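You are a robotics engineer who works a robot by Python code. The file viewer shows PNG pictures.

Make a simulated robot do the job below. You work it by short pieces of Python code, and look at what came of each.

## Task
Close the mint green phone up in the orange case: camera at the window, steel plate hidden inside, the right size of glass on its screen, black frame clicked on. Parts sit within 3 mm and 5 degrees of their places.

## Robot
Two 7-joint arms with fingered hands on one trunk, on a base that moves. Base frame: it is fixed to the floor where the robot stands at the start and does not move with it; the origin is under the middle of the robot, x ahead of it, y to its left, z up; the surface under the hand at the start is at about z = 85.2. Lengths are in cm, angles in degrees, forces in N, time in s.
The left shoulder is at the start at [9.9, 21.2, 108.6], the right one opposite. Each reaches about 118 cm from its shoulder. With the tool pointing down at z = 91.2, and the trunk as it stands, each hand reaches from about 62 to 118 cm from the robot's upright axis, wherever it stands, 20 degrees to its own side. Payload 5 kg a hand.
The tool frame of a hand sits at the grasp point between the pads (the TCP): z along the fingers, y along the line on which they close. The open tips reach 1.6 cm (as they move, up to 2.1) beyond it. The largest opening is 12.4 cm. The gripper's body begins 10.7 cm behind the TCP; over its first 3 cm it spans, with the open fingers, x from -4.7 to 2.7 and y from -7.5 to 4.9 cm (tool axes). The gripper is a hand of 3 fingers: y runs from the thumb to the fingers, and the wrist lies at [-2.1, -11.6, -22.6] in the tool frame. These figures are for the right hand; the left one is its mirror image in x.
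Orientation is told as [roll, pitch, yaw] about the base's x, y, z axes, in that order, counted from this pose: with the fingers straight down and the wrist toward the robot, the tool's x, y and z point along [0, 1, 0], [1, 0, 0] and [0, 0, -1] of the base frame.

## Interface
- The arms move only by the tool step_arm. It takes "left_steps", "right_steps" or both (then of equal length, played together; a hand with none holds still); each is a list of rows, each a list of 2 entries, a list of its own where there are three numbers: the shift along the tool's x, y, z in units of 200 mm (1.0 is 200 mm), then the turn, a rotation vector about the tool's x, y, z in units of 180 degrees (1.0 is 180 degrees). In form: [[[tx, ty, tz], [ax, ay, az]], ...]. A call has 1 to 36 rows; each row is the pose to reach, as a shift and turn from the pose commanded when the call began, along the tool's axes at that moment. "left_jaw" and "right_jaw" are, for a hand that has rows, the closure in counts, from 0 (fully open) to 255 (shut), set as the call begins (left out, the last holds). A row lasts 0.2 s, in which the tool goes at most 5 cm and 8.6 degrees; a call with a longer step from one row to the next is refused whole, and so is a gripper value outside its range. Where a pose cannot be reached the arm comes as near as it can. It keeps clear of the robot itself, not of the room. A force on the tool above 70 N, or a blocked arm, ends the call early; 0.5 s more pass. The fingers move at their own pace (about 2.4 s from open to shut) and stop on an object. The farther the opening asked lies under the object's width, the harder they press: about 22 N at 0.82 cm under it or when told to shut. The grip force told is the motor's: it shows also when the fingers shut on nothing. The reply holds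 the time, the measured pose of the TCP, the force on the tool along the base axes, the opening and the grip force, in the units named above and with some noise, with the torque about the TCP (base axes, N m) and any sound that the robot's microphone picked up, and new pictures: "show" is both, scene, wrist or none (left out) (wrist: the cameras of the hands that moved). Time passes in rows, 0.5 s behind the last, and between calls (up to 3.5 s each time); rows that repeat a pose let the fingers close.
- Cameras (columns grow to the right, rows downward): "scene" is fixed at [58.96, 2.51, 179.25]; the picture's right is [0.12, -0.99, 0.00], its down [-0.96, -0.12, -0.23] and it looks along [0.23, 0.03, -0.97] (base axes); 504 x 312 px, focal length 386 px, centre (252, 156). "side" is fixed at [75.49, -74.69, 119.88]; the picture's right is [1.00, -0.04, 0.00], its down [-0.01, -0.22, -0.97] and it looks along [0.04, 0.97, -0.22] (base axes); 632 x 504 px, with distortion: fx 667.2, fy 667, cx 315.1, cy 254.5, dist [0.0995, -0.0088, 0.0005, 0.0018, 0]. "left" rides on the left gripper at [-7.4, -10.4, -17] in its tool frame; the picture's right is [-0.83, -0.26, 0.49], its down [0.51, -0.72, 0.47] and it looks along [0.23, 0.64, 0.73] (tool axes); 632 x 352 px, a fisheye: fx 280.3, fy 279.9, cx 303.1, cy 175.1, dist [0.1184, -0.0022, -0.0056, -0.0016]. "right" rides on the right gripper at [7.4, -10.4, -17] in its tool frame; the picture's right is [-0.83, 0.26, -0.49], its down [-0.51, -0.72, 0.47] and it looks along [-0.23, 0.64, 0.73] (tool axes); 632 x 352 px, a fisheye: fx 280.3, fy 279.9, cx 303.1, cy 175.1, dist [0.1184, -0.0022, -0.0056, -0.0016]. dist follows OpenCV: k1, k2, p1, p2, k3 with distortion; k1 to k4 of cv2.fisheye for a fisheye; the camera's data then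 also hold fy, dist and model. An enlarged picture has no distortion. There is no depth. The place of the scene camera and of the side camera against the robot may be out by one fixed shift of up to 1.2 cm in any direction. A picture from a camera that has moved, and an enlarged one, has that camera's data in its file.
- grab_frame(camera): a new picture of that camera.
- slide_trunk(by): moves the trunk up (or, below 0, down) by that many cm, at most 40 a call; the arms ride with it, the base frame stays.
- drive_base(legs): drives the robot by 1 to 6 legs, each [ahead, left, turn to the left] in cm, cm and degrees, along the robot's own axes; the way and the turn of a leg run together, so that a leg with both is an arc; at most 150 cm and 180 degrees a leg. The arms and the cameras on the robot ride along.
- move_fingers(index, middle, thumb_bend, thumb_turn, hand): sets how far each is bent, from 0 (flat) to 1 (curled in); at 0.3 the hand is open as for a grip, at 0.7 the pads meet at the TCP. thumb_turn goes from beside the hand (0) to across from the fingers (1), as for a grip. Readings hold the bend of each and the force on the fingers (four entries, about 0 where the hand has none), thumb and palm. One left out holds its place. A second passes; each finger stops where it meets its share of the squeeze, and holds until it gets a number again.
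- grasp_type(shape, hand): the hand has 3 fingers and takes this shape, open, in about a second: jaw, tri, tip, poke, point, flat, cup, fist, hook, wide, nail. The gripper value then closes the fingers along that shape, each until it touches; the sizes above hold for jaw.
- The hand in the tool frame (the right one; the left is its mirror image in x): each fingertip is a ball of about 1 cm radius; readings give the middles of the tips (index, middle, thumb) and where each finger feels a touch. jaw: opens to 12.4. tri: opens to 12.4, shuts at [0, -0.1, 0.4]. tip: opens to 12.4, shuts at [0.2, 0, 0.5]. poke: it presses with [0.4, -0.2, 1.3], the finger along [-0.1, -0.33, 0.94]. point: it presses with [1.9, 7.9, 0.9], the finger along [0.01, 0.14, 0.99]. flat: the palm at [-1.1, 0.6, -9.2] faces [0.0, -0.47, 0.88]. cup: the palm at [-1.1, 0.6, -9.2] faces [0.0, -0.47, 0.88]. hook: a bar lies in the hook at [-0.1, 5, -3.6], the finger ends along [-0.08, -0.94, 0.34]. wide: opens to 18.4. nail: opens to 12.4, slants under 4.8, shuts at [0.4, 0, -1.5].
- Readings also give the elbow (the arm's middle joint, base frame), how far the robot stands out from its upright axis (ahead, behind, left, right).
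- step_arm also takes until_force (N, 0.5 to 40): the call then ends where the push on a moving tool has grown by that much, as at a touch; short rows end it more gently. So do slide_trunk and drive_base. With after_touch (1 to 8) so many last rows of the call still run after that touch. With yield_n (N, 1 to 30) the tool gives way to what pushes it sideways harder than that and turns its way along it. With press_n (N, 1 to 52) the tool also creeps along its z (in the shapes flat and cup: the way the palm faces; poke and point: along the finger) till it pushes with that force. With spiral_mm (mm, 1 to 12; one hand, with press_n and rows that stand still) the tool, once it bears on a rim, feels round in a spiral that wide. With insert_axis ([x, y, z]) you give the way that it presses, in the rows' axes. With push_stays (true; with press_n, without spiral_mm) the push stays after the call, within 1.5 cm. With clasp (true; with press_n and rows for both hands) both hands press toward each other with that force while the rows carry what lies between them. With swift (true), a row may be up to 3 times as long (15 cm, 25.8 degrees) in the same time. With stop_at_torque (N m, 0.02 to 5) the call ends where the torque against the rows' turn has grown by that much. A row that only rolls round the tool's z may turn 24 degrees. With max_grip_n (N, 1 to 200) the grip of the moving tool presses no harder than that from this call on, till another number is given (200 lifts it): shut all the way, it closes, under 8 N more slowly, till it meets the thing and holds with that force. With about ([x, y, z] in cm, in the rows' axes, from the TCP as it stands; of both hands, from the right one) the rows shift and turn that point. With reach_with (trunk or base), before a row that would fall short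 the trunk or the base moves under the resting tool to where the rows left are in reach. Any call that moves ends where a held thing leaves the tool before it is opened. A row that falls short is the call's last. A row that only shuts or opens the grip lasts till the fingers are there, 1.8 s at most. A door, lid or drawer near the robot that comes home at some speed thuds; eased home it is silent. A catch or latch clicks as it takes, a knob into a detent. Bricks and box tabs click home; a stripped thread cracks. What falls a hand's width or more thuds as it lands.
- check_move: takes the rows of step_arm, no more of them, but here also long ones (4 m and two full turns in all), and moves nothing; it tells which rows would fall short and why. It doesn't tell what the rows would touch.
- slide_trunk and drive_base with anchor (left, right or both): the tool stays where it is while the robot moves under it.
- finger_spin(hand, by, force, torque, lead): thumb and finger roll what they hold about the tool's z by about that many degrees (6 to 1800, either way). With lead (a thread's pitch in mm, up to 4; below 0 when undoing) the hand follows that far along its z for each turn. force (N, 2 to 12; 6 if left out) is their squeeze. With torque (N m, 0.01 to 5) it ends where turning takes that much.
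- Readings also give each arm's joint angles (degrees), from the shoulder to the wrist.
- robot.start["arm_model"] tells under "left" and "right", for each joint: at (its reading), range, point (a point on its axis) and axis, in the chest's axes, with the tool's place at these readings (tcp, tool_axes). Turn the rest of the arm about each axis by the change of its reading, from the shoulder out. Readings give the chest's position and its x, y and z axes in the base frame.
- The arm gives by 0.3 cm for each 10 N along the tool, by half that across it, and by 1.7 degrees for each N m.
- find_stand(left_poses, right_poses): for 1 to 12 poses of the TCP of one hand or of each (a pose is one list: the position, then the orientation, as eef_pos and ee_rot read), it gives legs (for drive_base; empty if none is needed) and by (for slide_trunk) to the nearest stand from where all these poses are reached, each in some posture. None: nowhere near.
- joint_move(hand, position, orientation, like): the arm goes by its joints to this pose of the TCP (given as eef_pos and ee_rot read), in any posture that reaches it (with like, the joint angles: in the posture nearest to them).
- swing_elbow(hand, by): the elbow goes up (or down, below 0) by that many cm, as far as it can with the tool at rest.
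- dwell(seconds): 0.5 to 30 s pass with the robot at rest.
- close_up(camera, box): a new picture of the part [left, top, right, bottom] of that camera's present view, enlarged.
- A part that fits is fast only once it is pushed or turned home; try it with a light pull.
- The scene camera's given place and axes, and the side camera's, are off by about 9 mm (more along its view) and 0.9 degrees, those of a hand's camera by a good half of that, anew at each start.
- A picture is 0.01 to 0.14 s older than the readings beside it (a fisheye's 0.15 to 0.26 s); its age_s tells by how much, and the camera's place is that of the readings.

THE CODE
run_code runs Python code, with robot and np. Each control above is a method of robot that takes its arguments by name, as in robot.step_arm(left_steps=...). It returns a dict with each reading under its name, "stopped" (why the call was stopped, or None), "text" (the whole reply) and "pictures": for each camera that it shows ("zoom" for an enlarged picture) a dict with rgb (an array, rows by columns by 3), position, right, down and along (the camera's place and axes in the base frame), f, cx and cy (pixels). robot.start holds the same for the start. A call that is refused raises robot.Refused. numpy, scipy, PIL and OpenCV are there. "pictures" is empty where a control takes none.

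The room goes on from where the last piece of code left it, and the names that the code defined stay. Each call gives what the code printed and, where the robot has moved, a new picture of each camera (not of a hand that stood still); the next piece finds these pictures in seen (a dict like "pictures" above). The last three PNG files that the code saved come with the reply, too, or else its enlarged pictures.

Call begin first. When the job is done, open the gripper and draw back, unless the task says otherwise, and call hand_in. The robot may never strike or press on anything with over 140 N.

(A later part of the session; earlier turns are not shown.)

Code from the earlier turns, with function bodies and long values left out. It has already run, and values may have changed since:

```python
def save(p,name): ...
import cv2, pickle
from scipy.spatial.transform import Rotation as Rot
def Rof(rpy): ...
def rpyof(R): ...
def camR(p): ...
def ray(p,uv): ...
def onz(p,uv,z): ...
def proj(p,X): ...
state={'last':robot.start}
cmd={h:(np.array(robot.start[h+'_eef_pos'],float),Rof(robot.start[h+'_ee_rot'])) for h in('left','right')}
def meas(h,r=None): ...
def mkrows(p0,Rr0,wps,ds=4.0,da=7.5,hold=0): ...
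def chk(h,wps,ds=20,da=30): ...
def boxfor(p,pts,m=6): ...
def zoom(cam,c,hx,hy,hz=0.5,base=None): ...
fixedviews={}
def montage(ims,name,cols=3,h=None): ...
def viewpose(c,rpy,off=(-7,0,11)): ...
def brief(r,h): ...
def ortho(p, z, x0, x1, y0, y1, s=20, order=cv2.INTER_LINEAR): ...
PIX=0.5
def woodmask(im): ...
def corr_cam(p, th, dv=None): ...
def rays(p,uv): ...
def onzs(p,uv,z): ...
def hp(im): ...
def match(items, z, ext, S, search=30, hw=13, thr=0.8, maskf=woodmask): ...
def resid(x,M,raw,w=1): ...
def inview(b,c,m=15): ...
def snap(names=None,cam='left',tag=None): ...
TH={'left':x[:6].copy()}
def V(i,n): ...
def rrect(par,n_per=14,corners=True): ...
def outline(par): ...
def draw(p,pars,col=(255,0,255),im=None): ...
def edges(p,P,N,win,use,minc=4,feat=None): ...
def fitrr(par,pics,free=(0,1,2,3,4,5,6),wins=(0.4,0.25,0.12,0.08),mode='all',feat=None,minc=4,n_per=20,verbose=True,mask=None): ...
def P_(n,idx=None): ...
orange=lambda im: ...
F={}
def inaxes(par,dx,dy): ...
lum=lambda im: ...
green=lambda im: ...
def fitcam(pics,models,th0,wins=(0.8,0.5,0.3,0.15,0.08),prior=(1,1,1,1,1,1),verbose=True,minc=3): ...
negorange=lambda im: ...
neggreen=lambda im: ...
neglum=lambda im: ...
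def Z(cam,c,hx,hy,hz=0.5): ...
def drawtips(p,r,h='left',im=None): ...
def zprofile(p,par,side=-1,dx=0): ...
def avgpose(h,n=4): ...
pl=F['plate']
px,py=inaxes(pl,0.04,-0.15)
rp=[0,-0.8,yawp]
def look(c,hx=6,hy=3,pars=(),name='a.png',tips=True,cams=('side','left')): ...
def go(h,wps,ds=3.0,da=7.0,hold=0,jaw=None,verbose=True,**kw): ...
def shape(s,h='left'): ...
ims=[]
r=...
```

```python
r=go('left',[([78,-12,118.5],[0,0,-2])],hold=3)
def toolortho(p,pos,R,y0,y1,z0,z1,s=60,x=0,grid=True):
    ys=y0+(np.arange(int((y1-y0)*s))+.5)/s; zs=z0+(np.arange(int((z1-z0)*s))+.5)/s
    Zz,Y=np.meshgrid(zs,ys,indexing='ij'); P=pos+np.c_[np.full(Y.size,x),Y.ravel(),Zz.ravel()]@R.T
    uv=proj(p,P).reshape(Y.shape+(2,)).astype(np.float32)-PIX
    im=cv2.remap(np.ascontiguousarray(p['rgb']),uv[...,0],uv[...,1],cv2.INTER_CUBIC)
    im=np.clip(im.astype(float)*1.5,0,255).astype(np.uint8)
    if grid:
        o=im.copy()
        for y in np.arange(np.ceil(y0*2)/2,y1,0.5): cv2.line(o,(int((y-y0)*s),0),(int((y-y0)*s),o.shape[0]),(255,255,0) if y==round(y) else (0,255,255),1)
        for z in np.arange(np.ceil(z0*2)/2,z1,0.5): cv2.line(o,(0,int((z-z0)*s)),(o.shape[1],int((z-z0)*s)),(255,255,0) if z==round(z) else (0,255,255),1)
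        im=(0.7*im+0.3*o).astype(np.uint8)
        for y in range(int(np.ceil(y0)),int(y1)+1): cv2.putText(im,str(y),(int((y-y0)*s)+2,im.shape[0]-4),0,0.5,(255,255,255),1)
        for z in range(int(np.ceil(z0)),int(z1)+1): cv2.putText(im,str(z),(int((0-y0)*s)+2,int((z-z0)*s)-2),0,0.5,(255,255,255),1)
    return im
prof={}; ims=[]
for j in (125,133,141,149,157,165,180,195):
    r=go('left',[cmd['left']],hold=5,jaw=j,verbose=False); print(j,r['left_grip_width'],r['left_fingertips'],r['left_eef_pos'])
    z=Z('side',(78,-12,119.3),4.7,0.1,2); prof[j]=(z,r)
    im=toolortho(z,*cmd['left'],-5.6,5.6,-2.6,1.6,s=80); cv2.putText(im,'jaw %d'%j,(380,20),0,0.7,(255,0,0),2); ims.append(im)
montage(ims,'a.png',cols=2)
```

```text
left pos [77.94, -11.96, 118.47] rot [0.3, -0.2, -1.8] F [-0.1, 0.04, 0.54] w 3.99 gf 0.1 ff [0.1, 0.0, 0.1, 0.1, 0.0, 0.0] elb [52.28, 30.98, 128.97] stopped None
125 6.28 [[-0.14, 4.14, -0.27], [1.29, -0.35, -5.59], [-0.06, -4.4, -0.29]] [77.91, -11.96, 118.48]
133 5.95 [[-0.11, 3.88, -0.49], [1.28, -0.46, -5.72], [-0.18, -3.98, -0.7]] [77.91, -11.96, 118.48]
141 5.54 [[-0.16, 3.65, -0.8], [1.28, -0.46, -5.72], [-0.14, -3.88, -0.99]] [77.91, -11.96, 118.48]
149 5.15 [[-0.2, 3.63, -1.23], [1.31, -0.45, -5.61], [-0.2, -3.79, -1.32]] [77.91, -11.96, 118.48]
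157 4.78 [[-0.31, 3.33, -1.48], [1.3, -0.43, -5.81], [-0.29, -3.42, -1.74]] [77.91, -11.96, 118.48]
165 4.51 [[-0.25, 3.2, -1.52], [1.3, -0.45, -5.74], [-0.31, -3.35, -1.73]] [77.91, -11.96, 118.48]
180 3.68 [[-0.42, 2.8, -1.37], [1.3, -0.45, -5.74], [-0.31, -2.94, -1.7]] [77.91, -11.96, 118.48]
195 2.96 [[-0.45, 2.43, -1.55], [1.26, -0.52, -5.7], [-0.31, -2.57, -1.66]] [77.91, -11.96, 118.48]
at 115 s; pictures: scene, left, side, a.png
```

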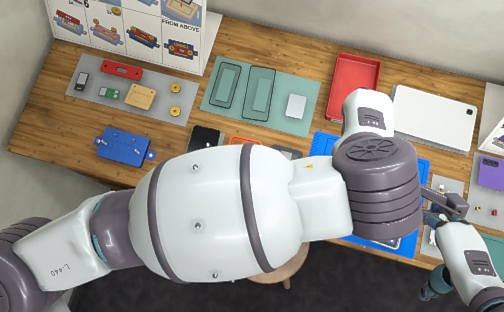

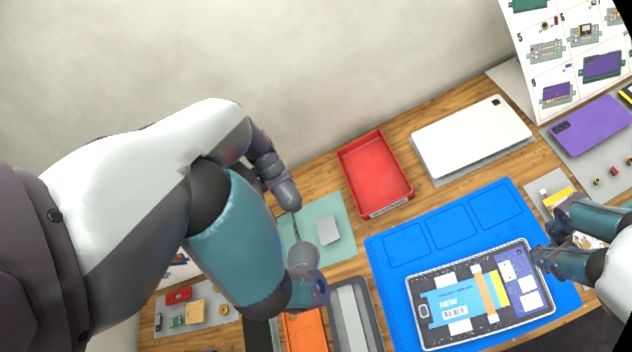

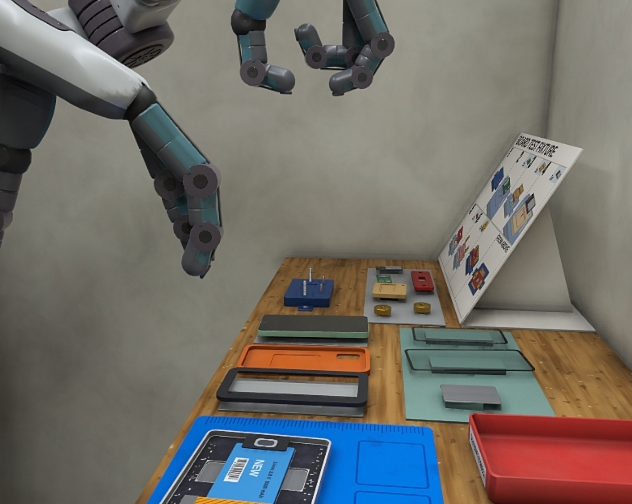

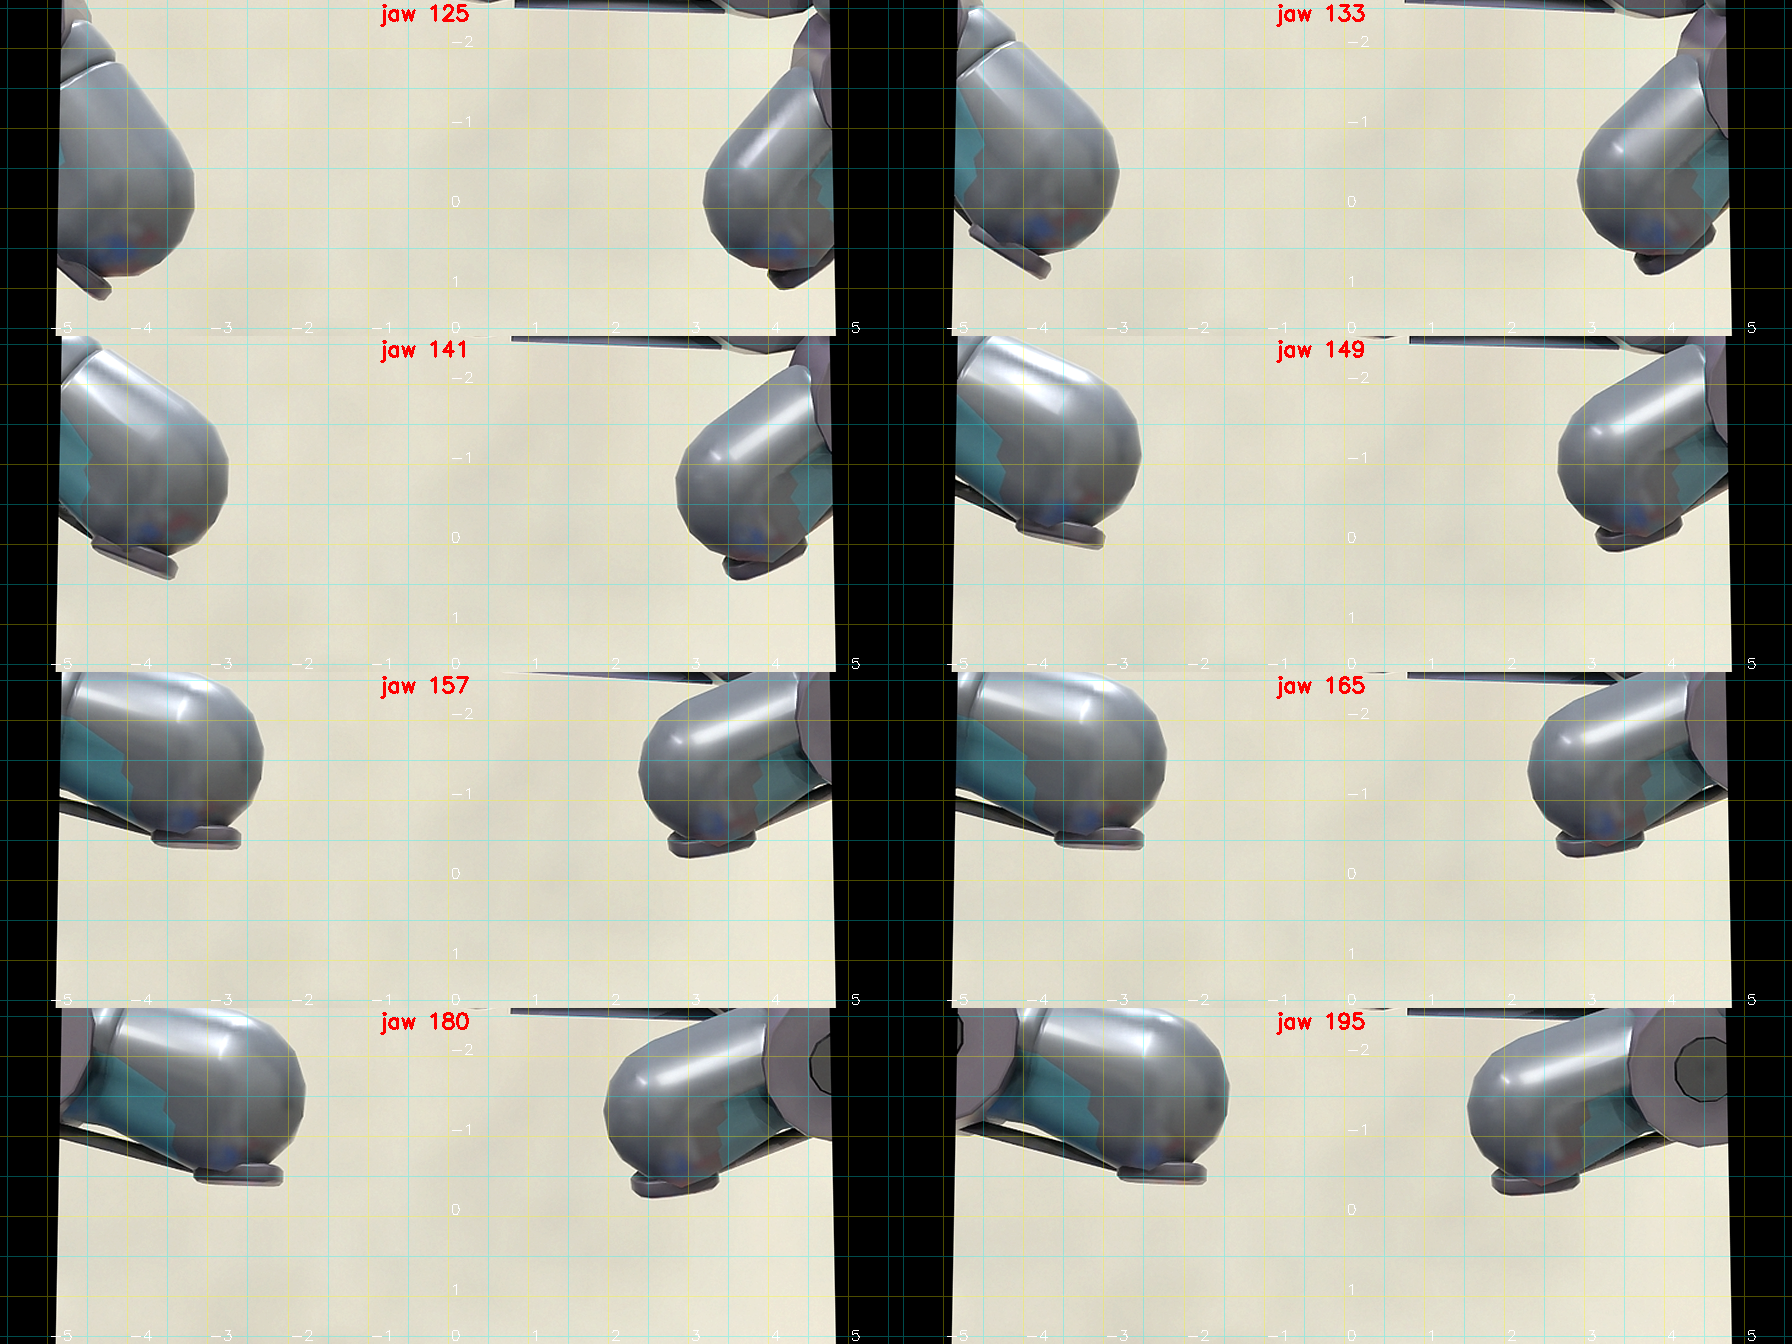

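```python
zs=[Z('scene',(96.1,-4.7,86.2),4.5,4),Z('side',(96.1,-4.7,86.2),4.5,3)]
pl=fitrr(F['plate'],zs,free=(0,1,3),wins=(0.3,0.15,0.08),feat=green,minc=2)
pl0=fitrr(F['plate'],[corr_cam(fixedviews[c,'plate'],TH[c]) for c in('scene','side')],free=(0,1,3),wins=(0.3,0.15,0.08),feat=green,minc=2)
px,py=inaxes(pl,-0.03-0.1,0.22); rp=[0,-0.4,pl[3]]
r=go('left',[([px,py,95],rp),([px,py,88.2],rp)],ds=2.5,hold=3,jaw=137)
zz=look((px,py,86.8),hx=5,pars=[pl],tips=True)
def sideprofile(c,yaw,hw=5.5,z0=85,z1=88.5,s=90,x=0,name=None):
    z=Z('side',(c[0],c[1],(z0+z1)/2),hw,0.5,(z1-z0)/2)
    pos=np.array([c[0],c[1],0.]); im=toolortho(z,pos,Rof([0,0,yaw]),-hw,hw,-z1,-z0,s=s,x=x)
    if name: save(im,name)
    return im
_=sideprofile(pl[:2],pl[3],z1=89,name='b.png')
```

```text
[96.07, -4.63, 86.25, -6.13, 6.19, 4.39, 0.42] n 145 med res mm 0.072
[96.17, -4.67, 86.25, -6.62, 6.19, 4.39, 0.42] n 144 med res mm 0.094
left pos [95.93, -4.31, 88.16] rot [0.3, -0.5, -6.0] F [0.21, -0.14, -0.36] w 5.72 gf 0.0 ff [0.1, 0.0, 0.0, 0.0, 0.0, 0.1] elb [56.42, 32.95, 111.23] stopped None
at 119 s; pictures: scene, left, side, a.png, b.png
```

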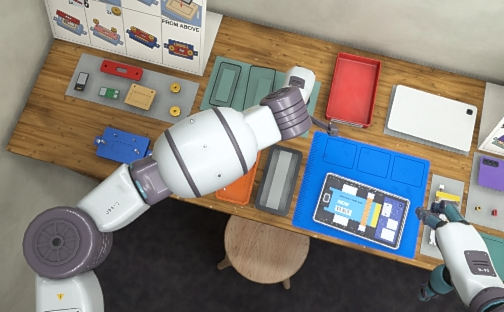

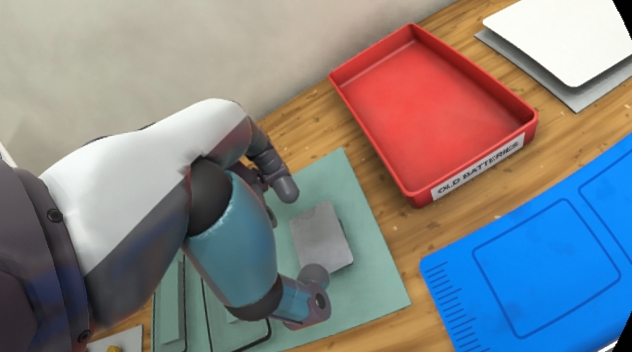

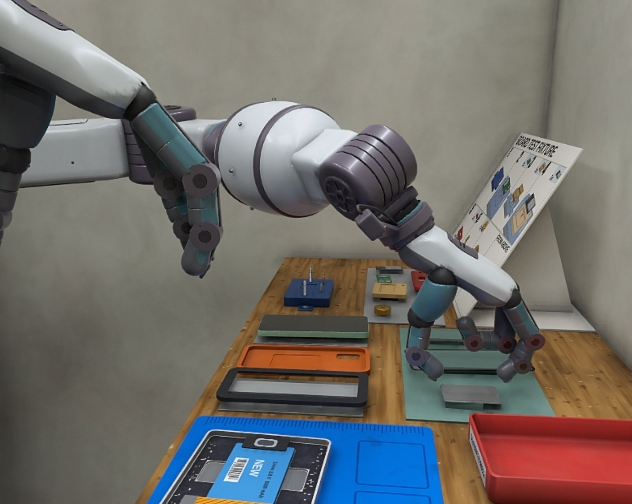

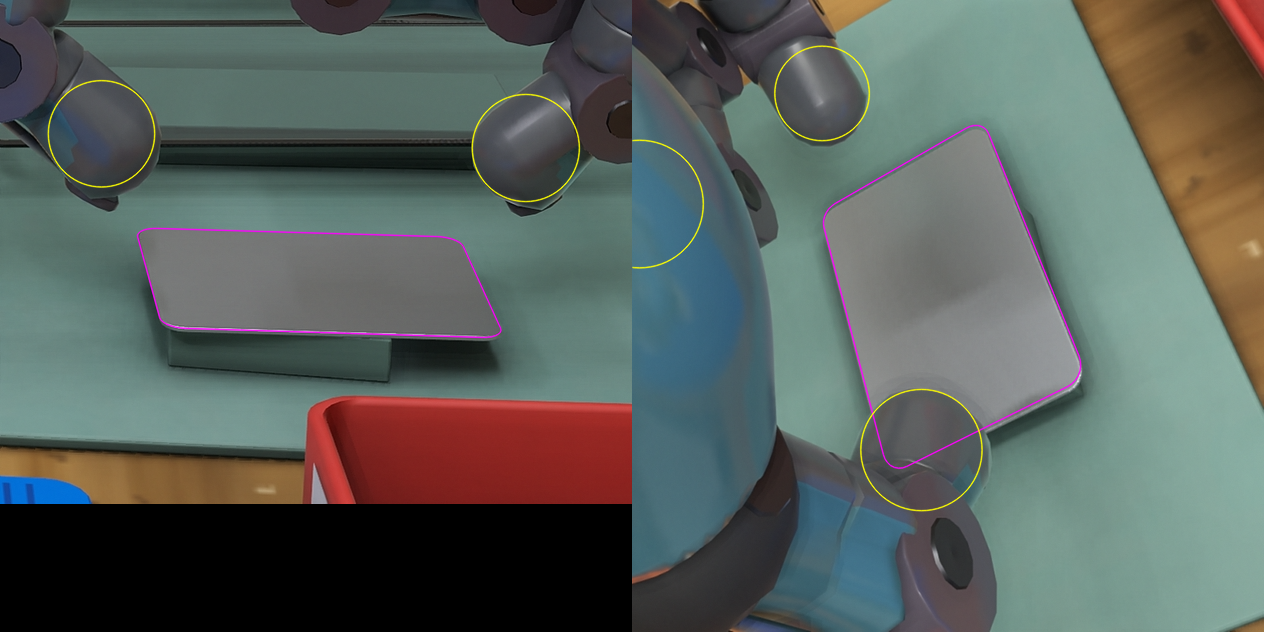

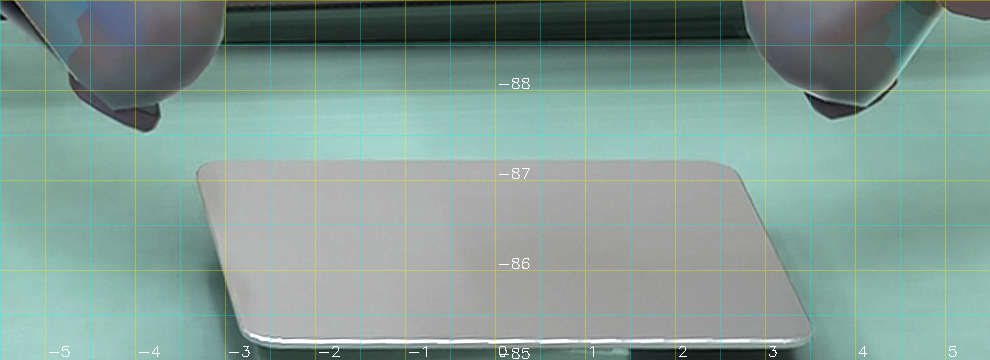

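```python
rp=[0,0,pl[3]]
r=go('left',[([px+0.03,py,86.35],rp)],ds=0.3,hold=2)
a=sideprofile(pl[:2],pl[3],z0=84.8,z1=87.5)
r=go('left',[cmd['left']],hold=4,jaw=145)
b=sideprofile(pl[:2],pl[3],z0=84.8,z1=87.5)
r=go('left',[([px+0.03,py,85.85],rp)],ds=0.05,until_force=2)
c=sideprofile(pl[:2],pl[3],z0=84.8,z1=87.5)
print(cmd['left'][0],r['left_fingertips'])
montage([a,b,c],'b.png',cols=1)
zz=look((px,py,86.5),hx=5,pars=[pl],tips=False)
```

```text
left pos [96.0, -4.23, 86.24] rot [0.2, 0.0, -6.0] F [-0.06, 0.02, 0.1] w 5.72 gf 0.1 ff [0.0, 0.0, 0.1, 0.0, 0.0, 0.1] elb [56.34, 33.18, 110.3] stopped None
left pos [96.01, -4.23, 86.27] rot [0.2, 0.0, -6.0] F [0.02, -0.04, -0.09] w 5.41 gf 0.1 ff [0.0, 0.0, 0.1, 0.1, 0.0, 0.1] elb [56.34, 33.18, 110.3] stopped None
left pos [96.04, -4.35, 85.84] rot [0.2, 0.0, -6.0] F [-0.1, 0.4, 1.8] w 5.3 gf 0.1 ff [0.5, 0.1, 0.0, 0.0, 1.2, 0.1] elb [56.4, 33.21, 110.15] stopped None
   > left_touch: [[-0.14, 3.06, -0.36], -, [-0.12, -3.14, -0.41]]
[96.   -4.39 85.85] [[-0.17, 3.68, -1.01], [1.27, -0.39, -5.66], [-0.26, -3.75, -1.24]]
at 125 s; pictures: scene, left, side, b.png, a.png
```

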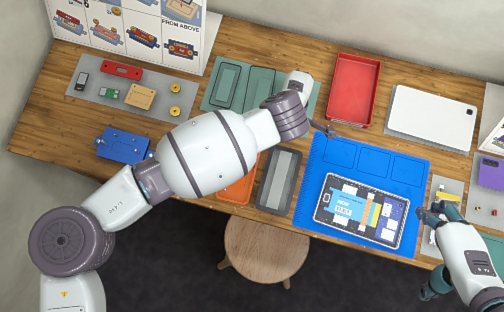

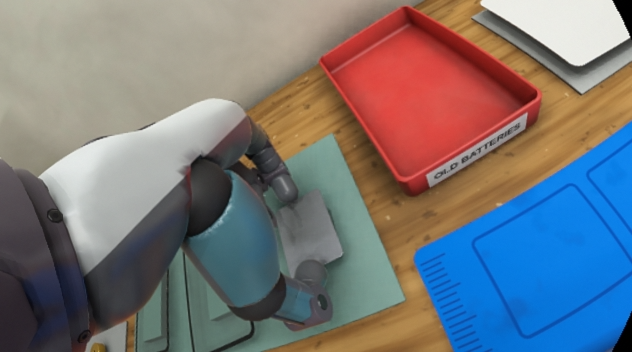

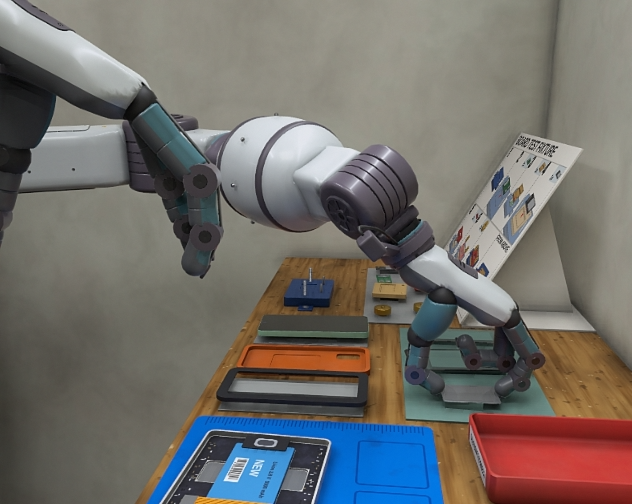

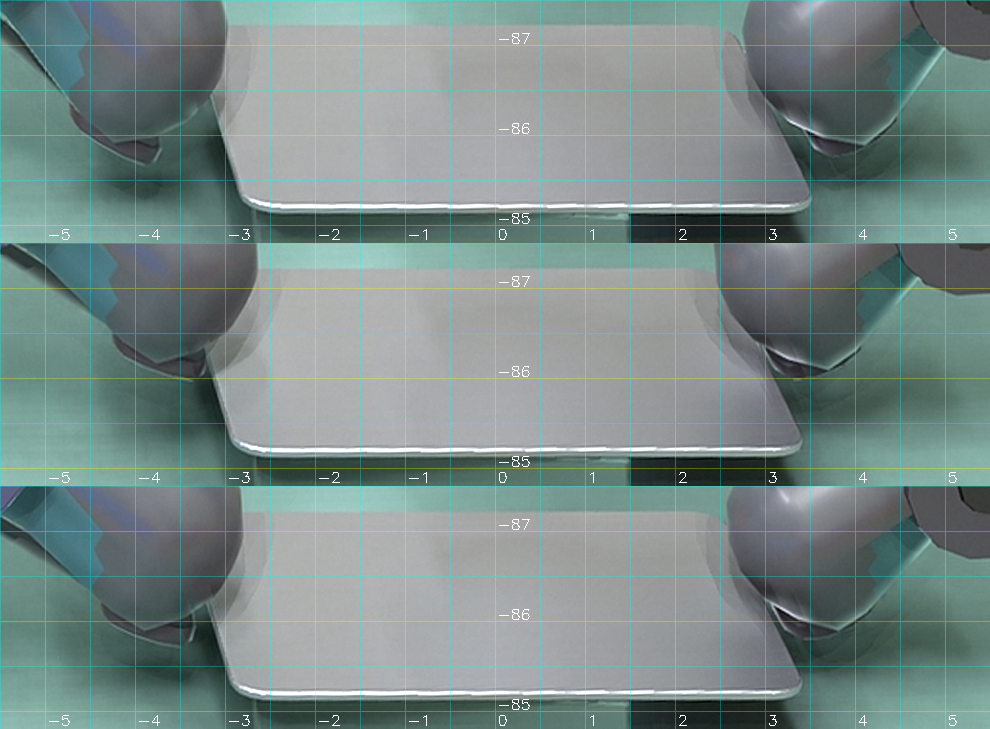

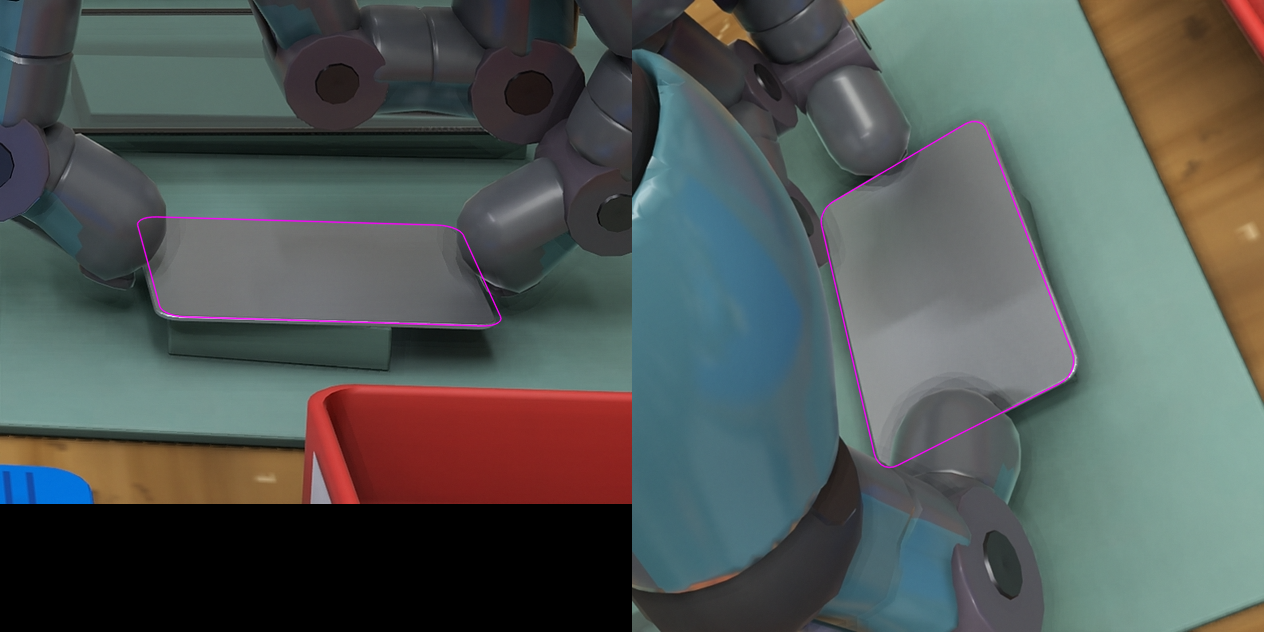

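```python
r=go('left',[cmd['left']],hold=8,jaw=168,max_grip_n=4); print(r['left_fingertips'],r['left_force'])
a=sideprofile(pl[:2],pl[3],z0=84.8,z1=87.8)
r=go('left',[([px+0.03,py,86.45],rp)],ds=0.2,hold=3)
b=sideprofile(pl[:2],pl[3],z0=84.8,z1=87.8)
for i in range(2):
    r=robot.dwell(seconds=2); state['last']=r; brief(r,'left')
c=sideprofile(pl[:2],pl[3],z0=84.8,z1=87.8)
montage([a,b,c],'b.png',cols=1)
zz=look((px,py,86.8),hx=5,pars=[pl],tips=False)
```

```text
left pos [95.91, -4.31, 86.07] rot [0.2, 0.1, -6.0] F [0.28, 0.12, 2.37] w 5.19 gf 4.1 ff [3.7, 0.0, 0.1, 0.1, 3.5, 0.0] elb [56.28, 33.04, 110.23] stopped None
   > left_touch: [[-0.01, 3.11, -0.29], -, [-0.22, -3.06, -0.27]]
[[-0.25, 3.48, -1.03], [1.24, -0.36, -6.57], [-0.26, -3.6, -1.28]] [0.2, 0.3, 3.2]
left pos [95.94, -4.36, 86.38] rot [0.2, 0.0, -6.0] F [0.06, 0.05, -0.27] w 5.19 gf 4.0 ff [3.7, 0.0, 0.0, 0.0, 3.4, 0.0] elb [56.44, 33.08, 110.09] stopped None
   > left_touch: [[-0.03, 2.97, -0.28], -, [-0.59, -3.08, -0.21]]
left pos [95.94, -4.36, 86.37] rot [0.2, 0.0, -6.0] F [0.01, -0.16, -0.22] w 5.19 gf 4.2 ff [3.7, 0.0, 0.1, 0.1, 3.4, 0.0] elb [56.44, 33.08, 110.09] stopped None
   > left_touch: [[0.0, 2.93, -0.36], -, [-0.57, -3.07, -0.19]]
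left pos [95.94, -4.36, 86.37] rot [0.2, 0.0, -6.0] F [-0.17, -0.16, -0.21] w 5.19 gf 4.2 ff [3.8, 0.0, 0.1, 0.0, 3.4, 0.1] elb [56.44, 33.08, 110.09] stopped None
   > left_touch: [[-0.04, 3.0, -0.33], -, [-0.59, -3.08, -0.2]]
at 132 s; pictures: scene, left, side, b.png, a.png
```

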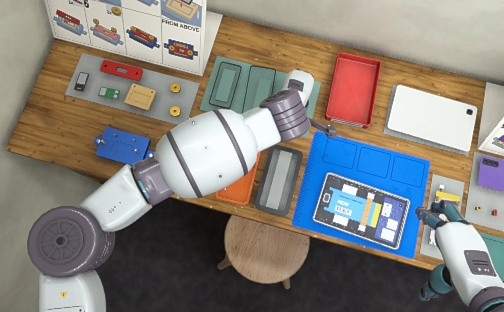

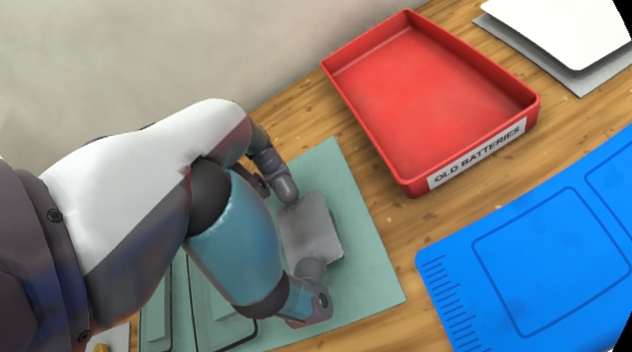

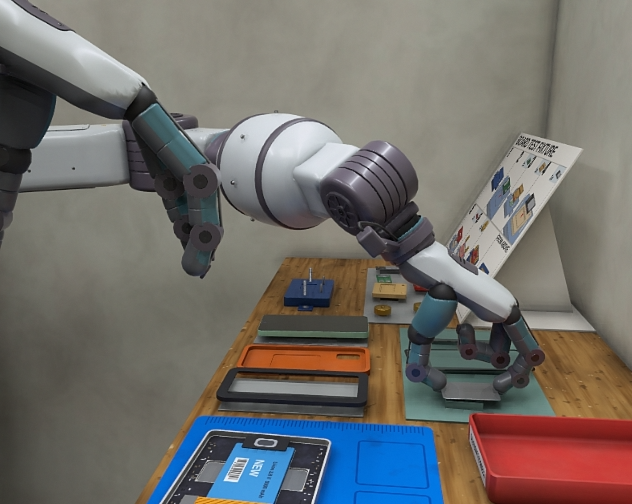

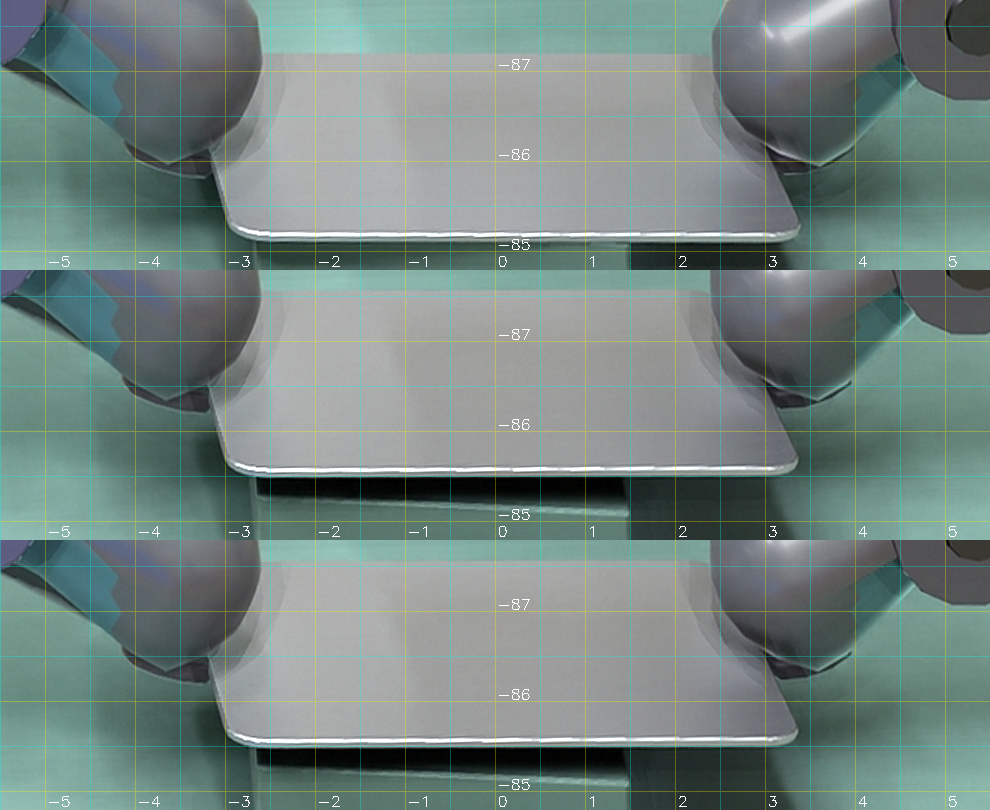

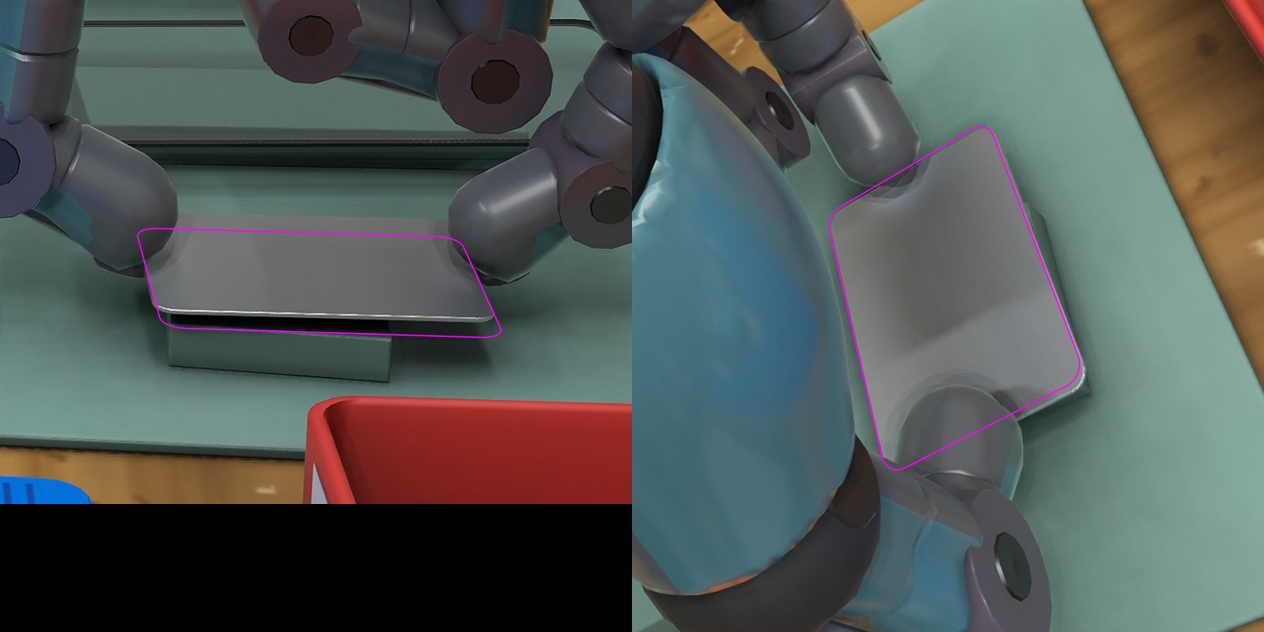

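```python
_rr0=rrect; _ol0=outline
def _tilt(par,P,isvec=False):
    if len(par)<9: return P
    Rz=Rot.from_euler('z',par[3],degrees=True).as_matrix(); T=Rz@Rot.from_euler('xy',par[7:9],degrees=True).as_matrix()@Rz.T
    c=0 if isvec else np.array(par[:3]); return (P-c)@T.T+c
def rrect(par,n_per=14,corners=True):
    P,N=_rr0(par[:7],n_per,corners); return _tilt(par,P),_tilt(par,N,True)
def outline(par): return _tilt(par,_ol0(par[:7]))
rc=F['recess']; print(rc)
tx,ty=inaxes(rc,0,0.22); rp=[0,0,rc[3]]
r=go('left',[([px,py,89.0],rp)],ds=0.6)
r=go('left',[([tx,ty,89.0],rp)],ds=1.0,hold=1)
r=go('left',[([tx,ty,86.3],rp)],ds=0.4,hold=3)
def recal(z,models,verbose=True,wins=(0.25,0.12,0.08),prior=(.1,.1,.1,.15,.15,.15)):
    th=fitcam([z['raw']],models,TH[z['cam']],wins=wins,prior=prior,verbose=False)
    if verbose: print('cam shift',th-TH[z['cam']])
    q=corr_cam(z['raw'],th); q['raw']=z['raw']; return q
zl=Z('left',(77.8,7.6,85.8),8.5,4.5); zs=Z('side',(rc[0],rc[1],86.2),5.5,3,1)
casemodels=[(F['case_out'],'away',negorange),(F['window'],'facing',orange),(F['case_in'],'all',lum)]
zl=recal(zl,casemodels)
hp_=fitrr([rc[0],rc[1],86.6,rc[3],6.19,4.39,0.42,0,0],[zl,zs],free=(0,1,2,3,7,8),wins=(0.3,0.15,0.08),feat=orange,minc=5)
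montage([draw(zs,[hp_,rc]),draw(zl,[hp_,rc,F['case_out']])],'a.png',cols=2)
```

```text
[76.68  7.74 85.23 -6.15  6.3   4.51  0.45]
left pos [95.97, -4.31, 88.92] rot [0.2, 0.0, -6.0] F [0.4, 0.3, -0.6] w 5.19 gf 3.6 ff [3.6, 0.1, 0.0, 0.0, 3.5, 0.1] elb [56.28, 33.17, 111.24] stopped None
   > left_touch: [[-0.07, 2.93, -0.35], -, [-0.58, -3.07, -0.22]]
left pos [76.82, 8.02, 89.02] rot [0.2, 0.0, -6.0] F [-0.8, -1.0, -0.6] w 5.19 gf 3.6 ff [4.2, 0.1, 0.0, 0.1, 3.6, 0.0] elb [46.65, 51.56, 112.46] stopped None
   > left_touch: [[0.03, 2.99, -0.31], -, [-0.64, -3.17, -0.24]]
left pos [76.75, 8.1, 86.19] rot [0.2, 0.0, -6.0] F [0.26, -0.18, -0.37] w 5.19 gf 4.5 ff [4.1, 0.0, 0.0, 0.0, 3.7, 0.0] elb [46.91, 51.51, 110.8] stopped None
   > left_touch: [[0.04, 3.02, -0.28], -, [-0.61, -3.05, -0.21]]
cam shift [ 0.   -0.11  0.01  0.   -0.02  0.  ]
[76.67, 7.65, 86.47, -6.58, 6.19, 4.39, 0.42, 0.06, -0.46] n 114 med res mm 0.031
at 141 s; pictures: scene, left, side, a.png
```

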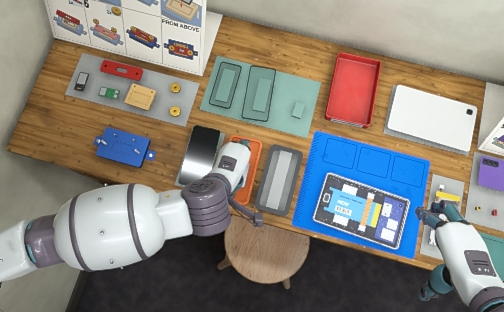

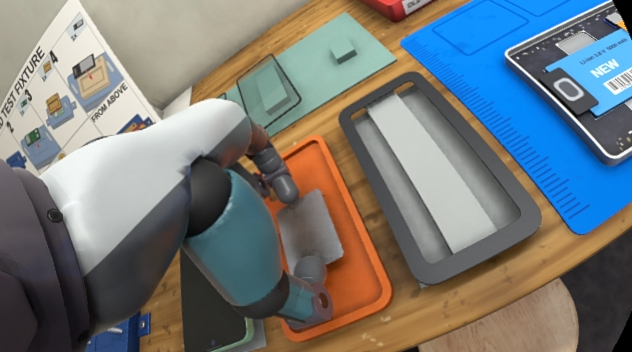

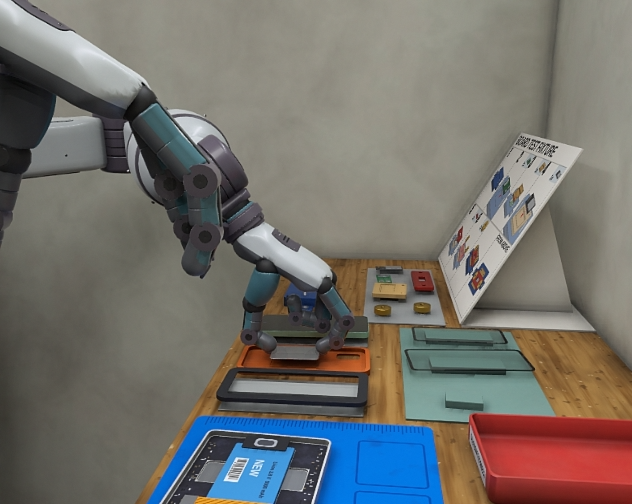

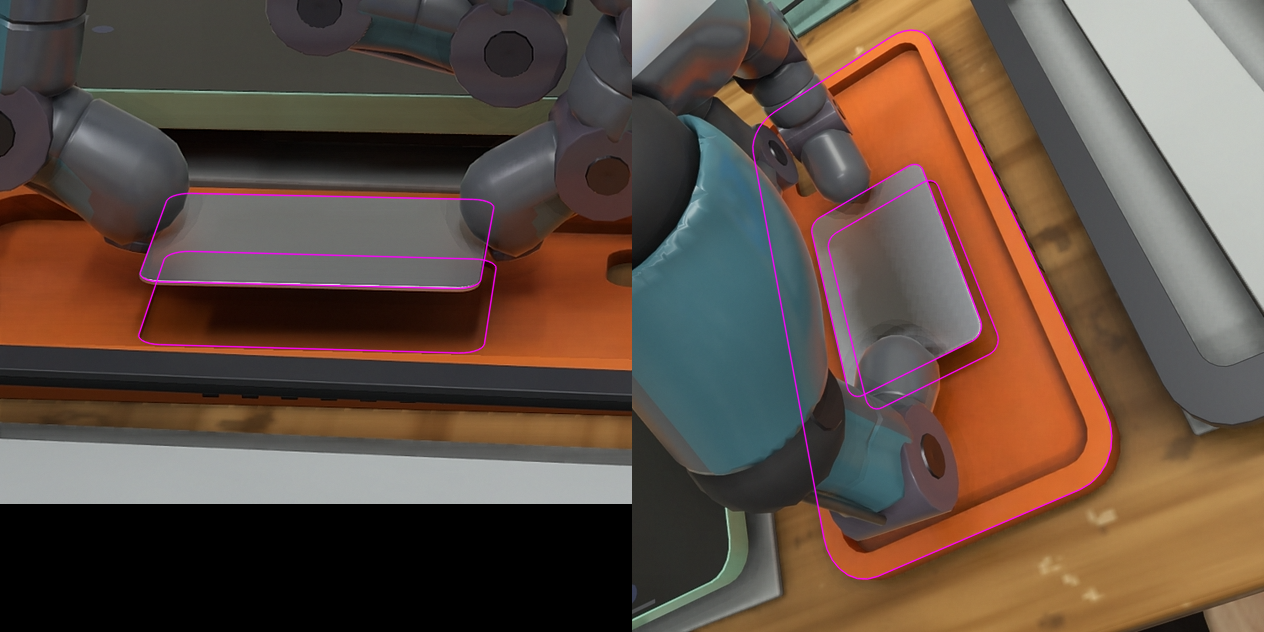

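```python
def heldfit(guess,models,cz,feat=orange,minc=5,free=(0,1,2,3,7,8),wins=(0.3,0.15,0.08),hx=5.5,mode='all',show=(),name='a.png'):
    zl=Z('left',(77.8,7.6,86.2),8.5,4.5); zs=Z('side',cz,hx,3,1)
    zl=recal(zl,models)
    h=fitrr(guess,[zl,zs],free=free,wins=wins,feat=feat,minc=minc,mode=mode)
    montage([draw(zs,[h,*show]),draw(zl,[h,*show])],name,cols=2); return h,zl,zs
p=cmd['left'][0]+[0.01,0.09,-0.58]; rp=[0,0.3,rc[3]+0.43]
r=go('left',[(p,rp)],ds=0.15,hold=3)
hp_,zl,zs=heldfit([rc[0],rc[1],85.9,rc[3],6.19,4.39,0.42,0,0],casemodels,(rc[0],rc[1],86),show=[rc])
```

```text
left pos [76.8, 8.17, 85.81] rot [0.2, 0.0, -6.0] F [0.22, 0.04, -0.26] w 5.19 gf 4.3 ff [4.1, 0.0, 0.0, 0.0, 3.7, 0.0] elb [46.91, 51.73, 110.8] stopped None
   > left_touch: [[0.0, 3.03, -0.28], -, [-0.62, -3.1, -0.2]]
cam shift [-0.03 -0.02  0.04  0.03 -0.01  0.06]
[76.67, 7.76, 85.97, -6.61, 6.19, 4.39, 0.42, 0.09, -0.44] n 112 med res mm 0.037
at 142 s; pictures: scene, left, side, a.png
```

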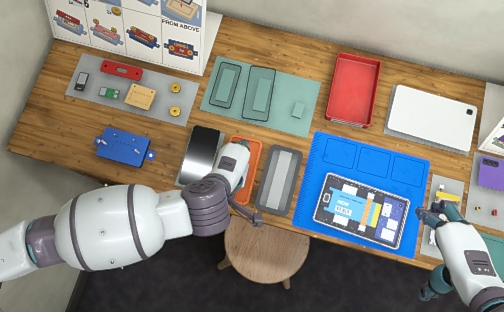

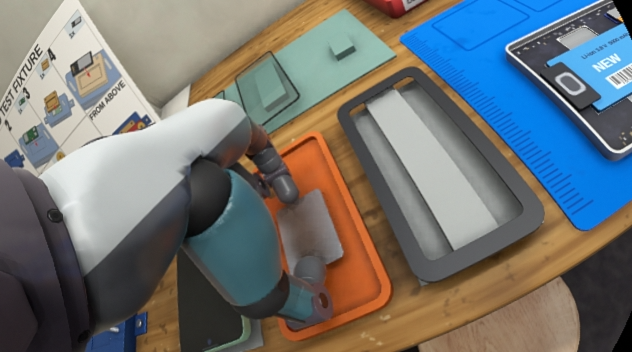

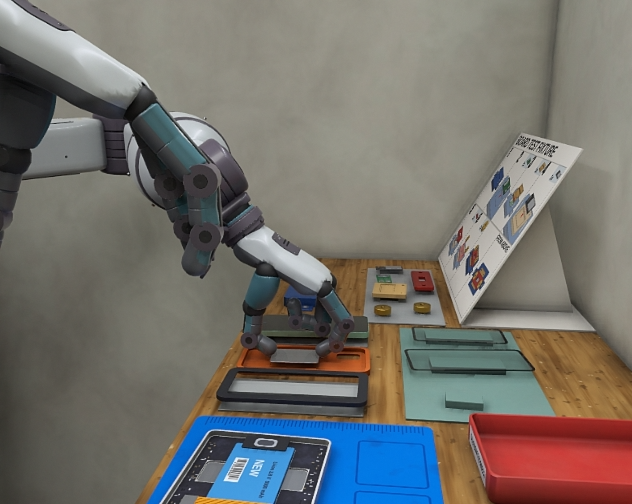

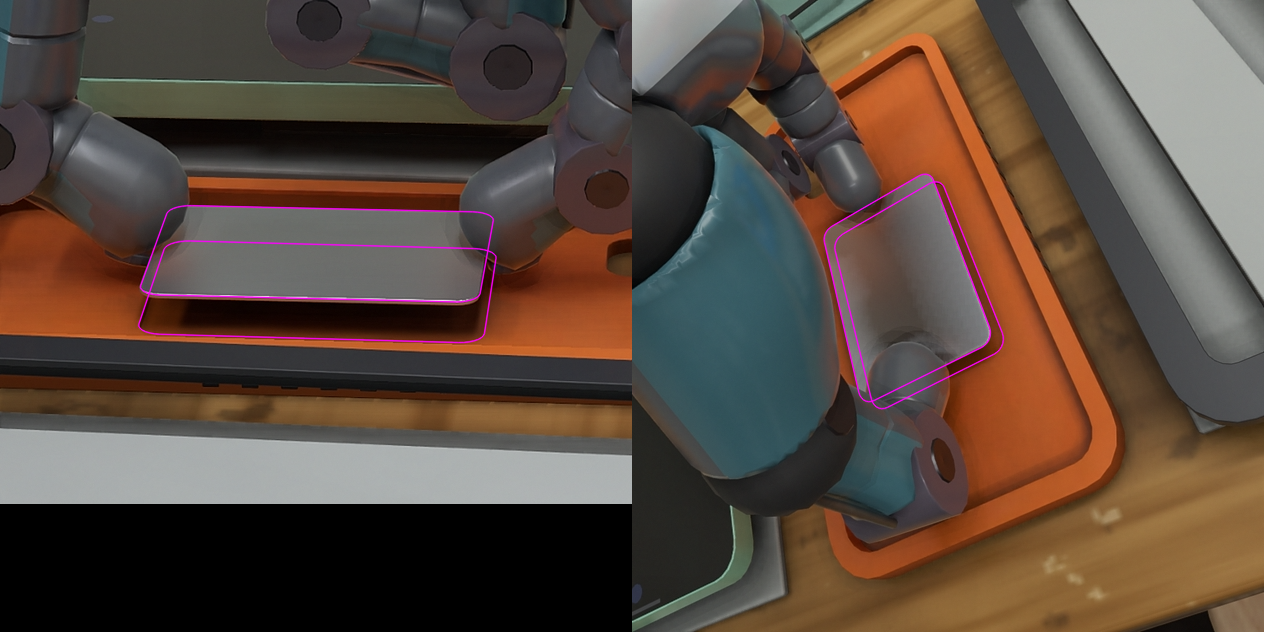

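```python
p=cmd['left'][0]+[0,-0.01,-0.15]; rp=[0,0.3,rc[3]+0.8]
r=go('left',[(p,rp)],ds=0.15,hold=3)
hp_,zl,zs=heldfit([rc[0],rc[1],85.85,rc[3],6.19,4.39,0.42,0,0],casemodels,(rc[0],rc[1],86),show=[rc])
if np.hypot(hp_[0]-rc[0],hp_[1]-rc[1])<0.06 and abs(hp_[3]-rc[3])<0.6:
    r=go('left',[cmd['left']],hold=5,jaw=141); print(r['left_force'])
    zz=look((rc[0],rc[1],85.7),hx=5,pars=[rc],tips=False,name='b.png')
```

```text
left pos [76.75, 8.08, 85.67] rot [0.1, 0.5, -5.6] F [0.04, -0.27, -0.24] w 5.19 gf 4.5 ff [4.1, 0.0, 0.1, 0.1, 3.7, 0.0] elb [47.0, 51.46, 110.75] stopped None
   > left_touch: [[0.01, 2.98, -0.33], -, [-0.67, -3.1, -0.1]]
cam shift [ 0.   -0.14  0.05  0.01 -0.08  0.03]
[76.65, 7.77, 85.81, -6.11, 6.19, 4.39, 0.42, -0.04, 0.04] n 112 med res mm 0.037
left pos [76.72, 8.07, 85.7] rot [0.1, 0.4, -5.6] F [-0.31, 0.01, 0.82] w 5.52 gf 0.0 ff [1.5, 0.1, 0.0, 0.1, 0.0, 0.1] elb [47.0, 51.46, 110.75] stopped None
   > left_touch: [[-0.64, 3.51, 0.28], -, -]
[-0.2, 0.1, 1.2]
at 145 s; pictures: scene, left, side, a.png, b.png
```

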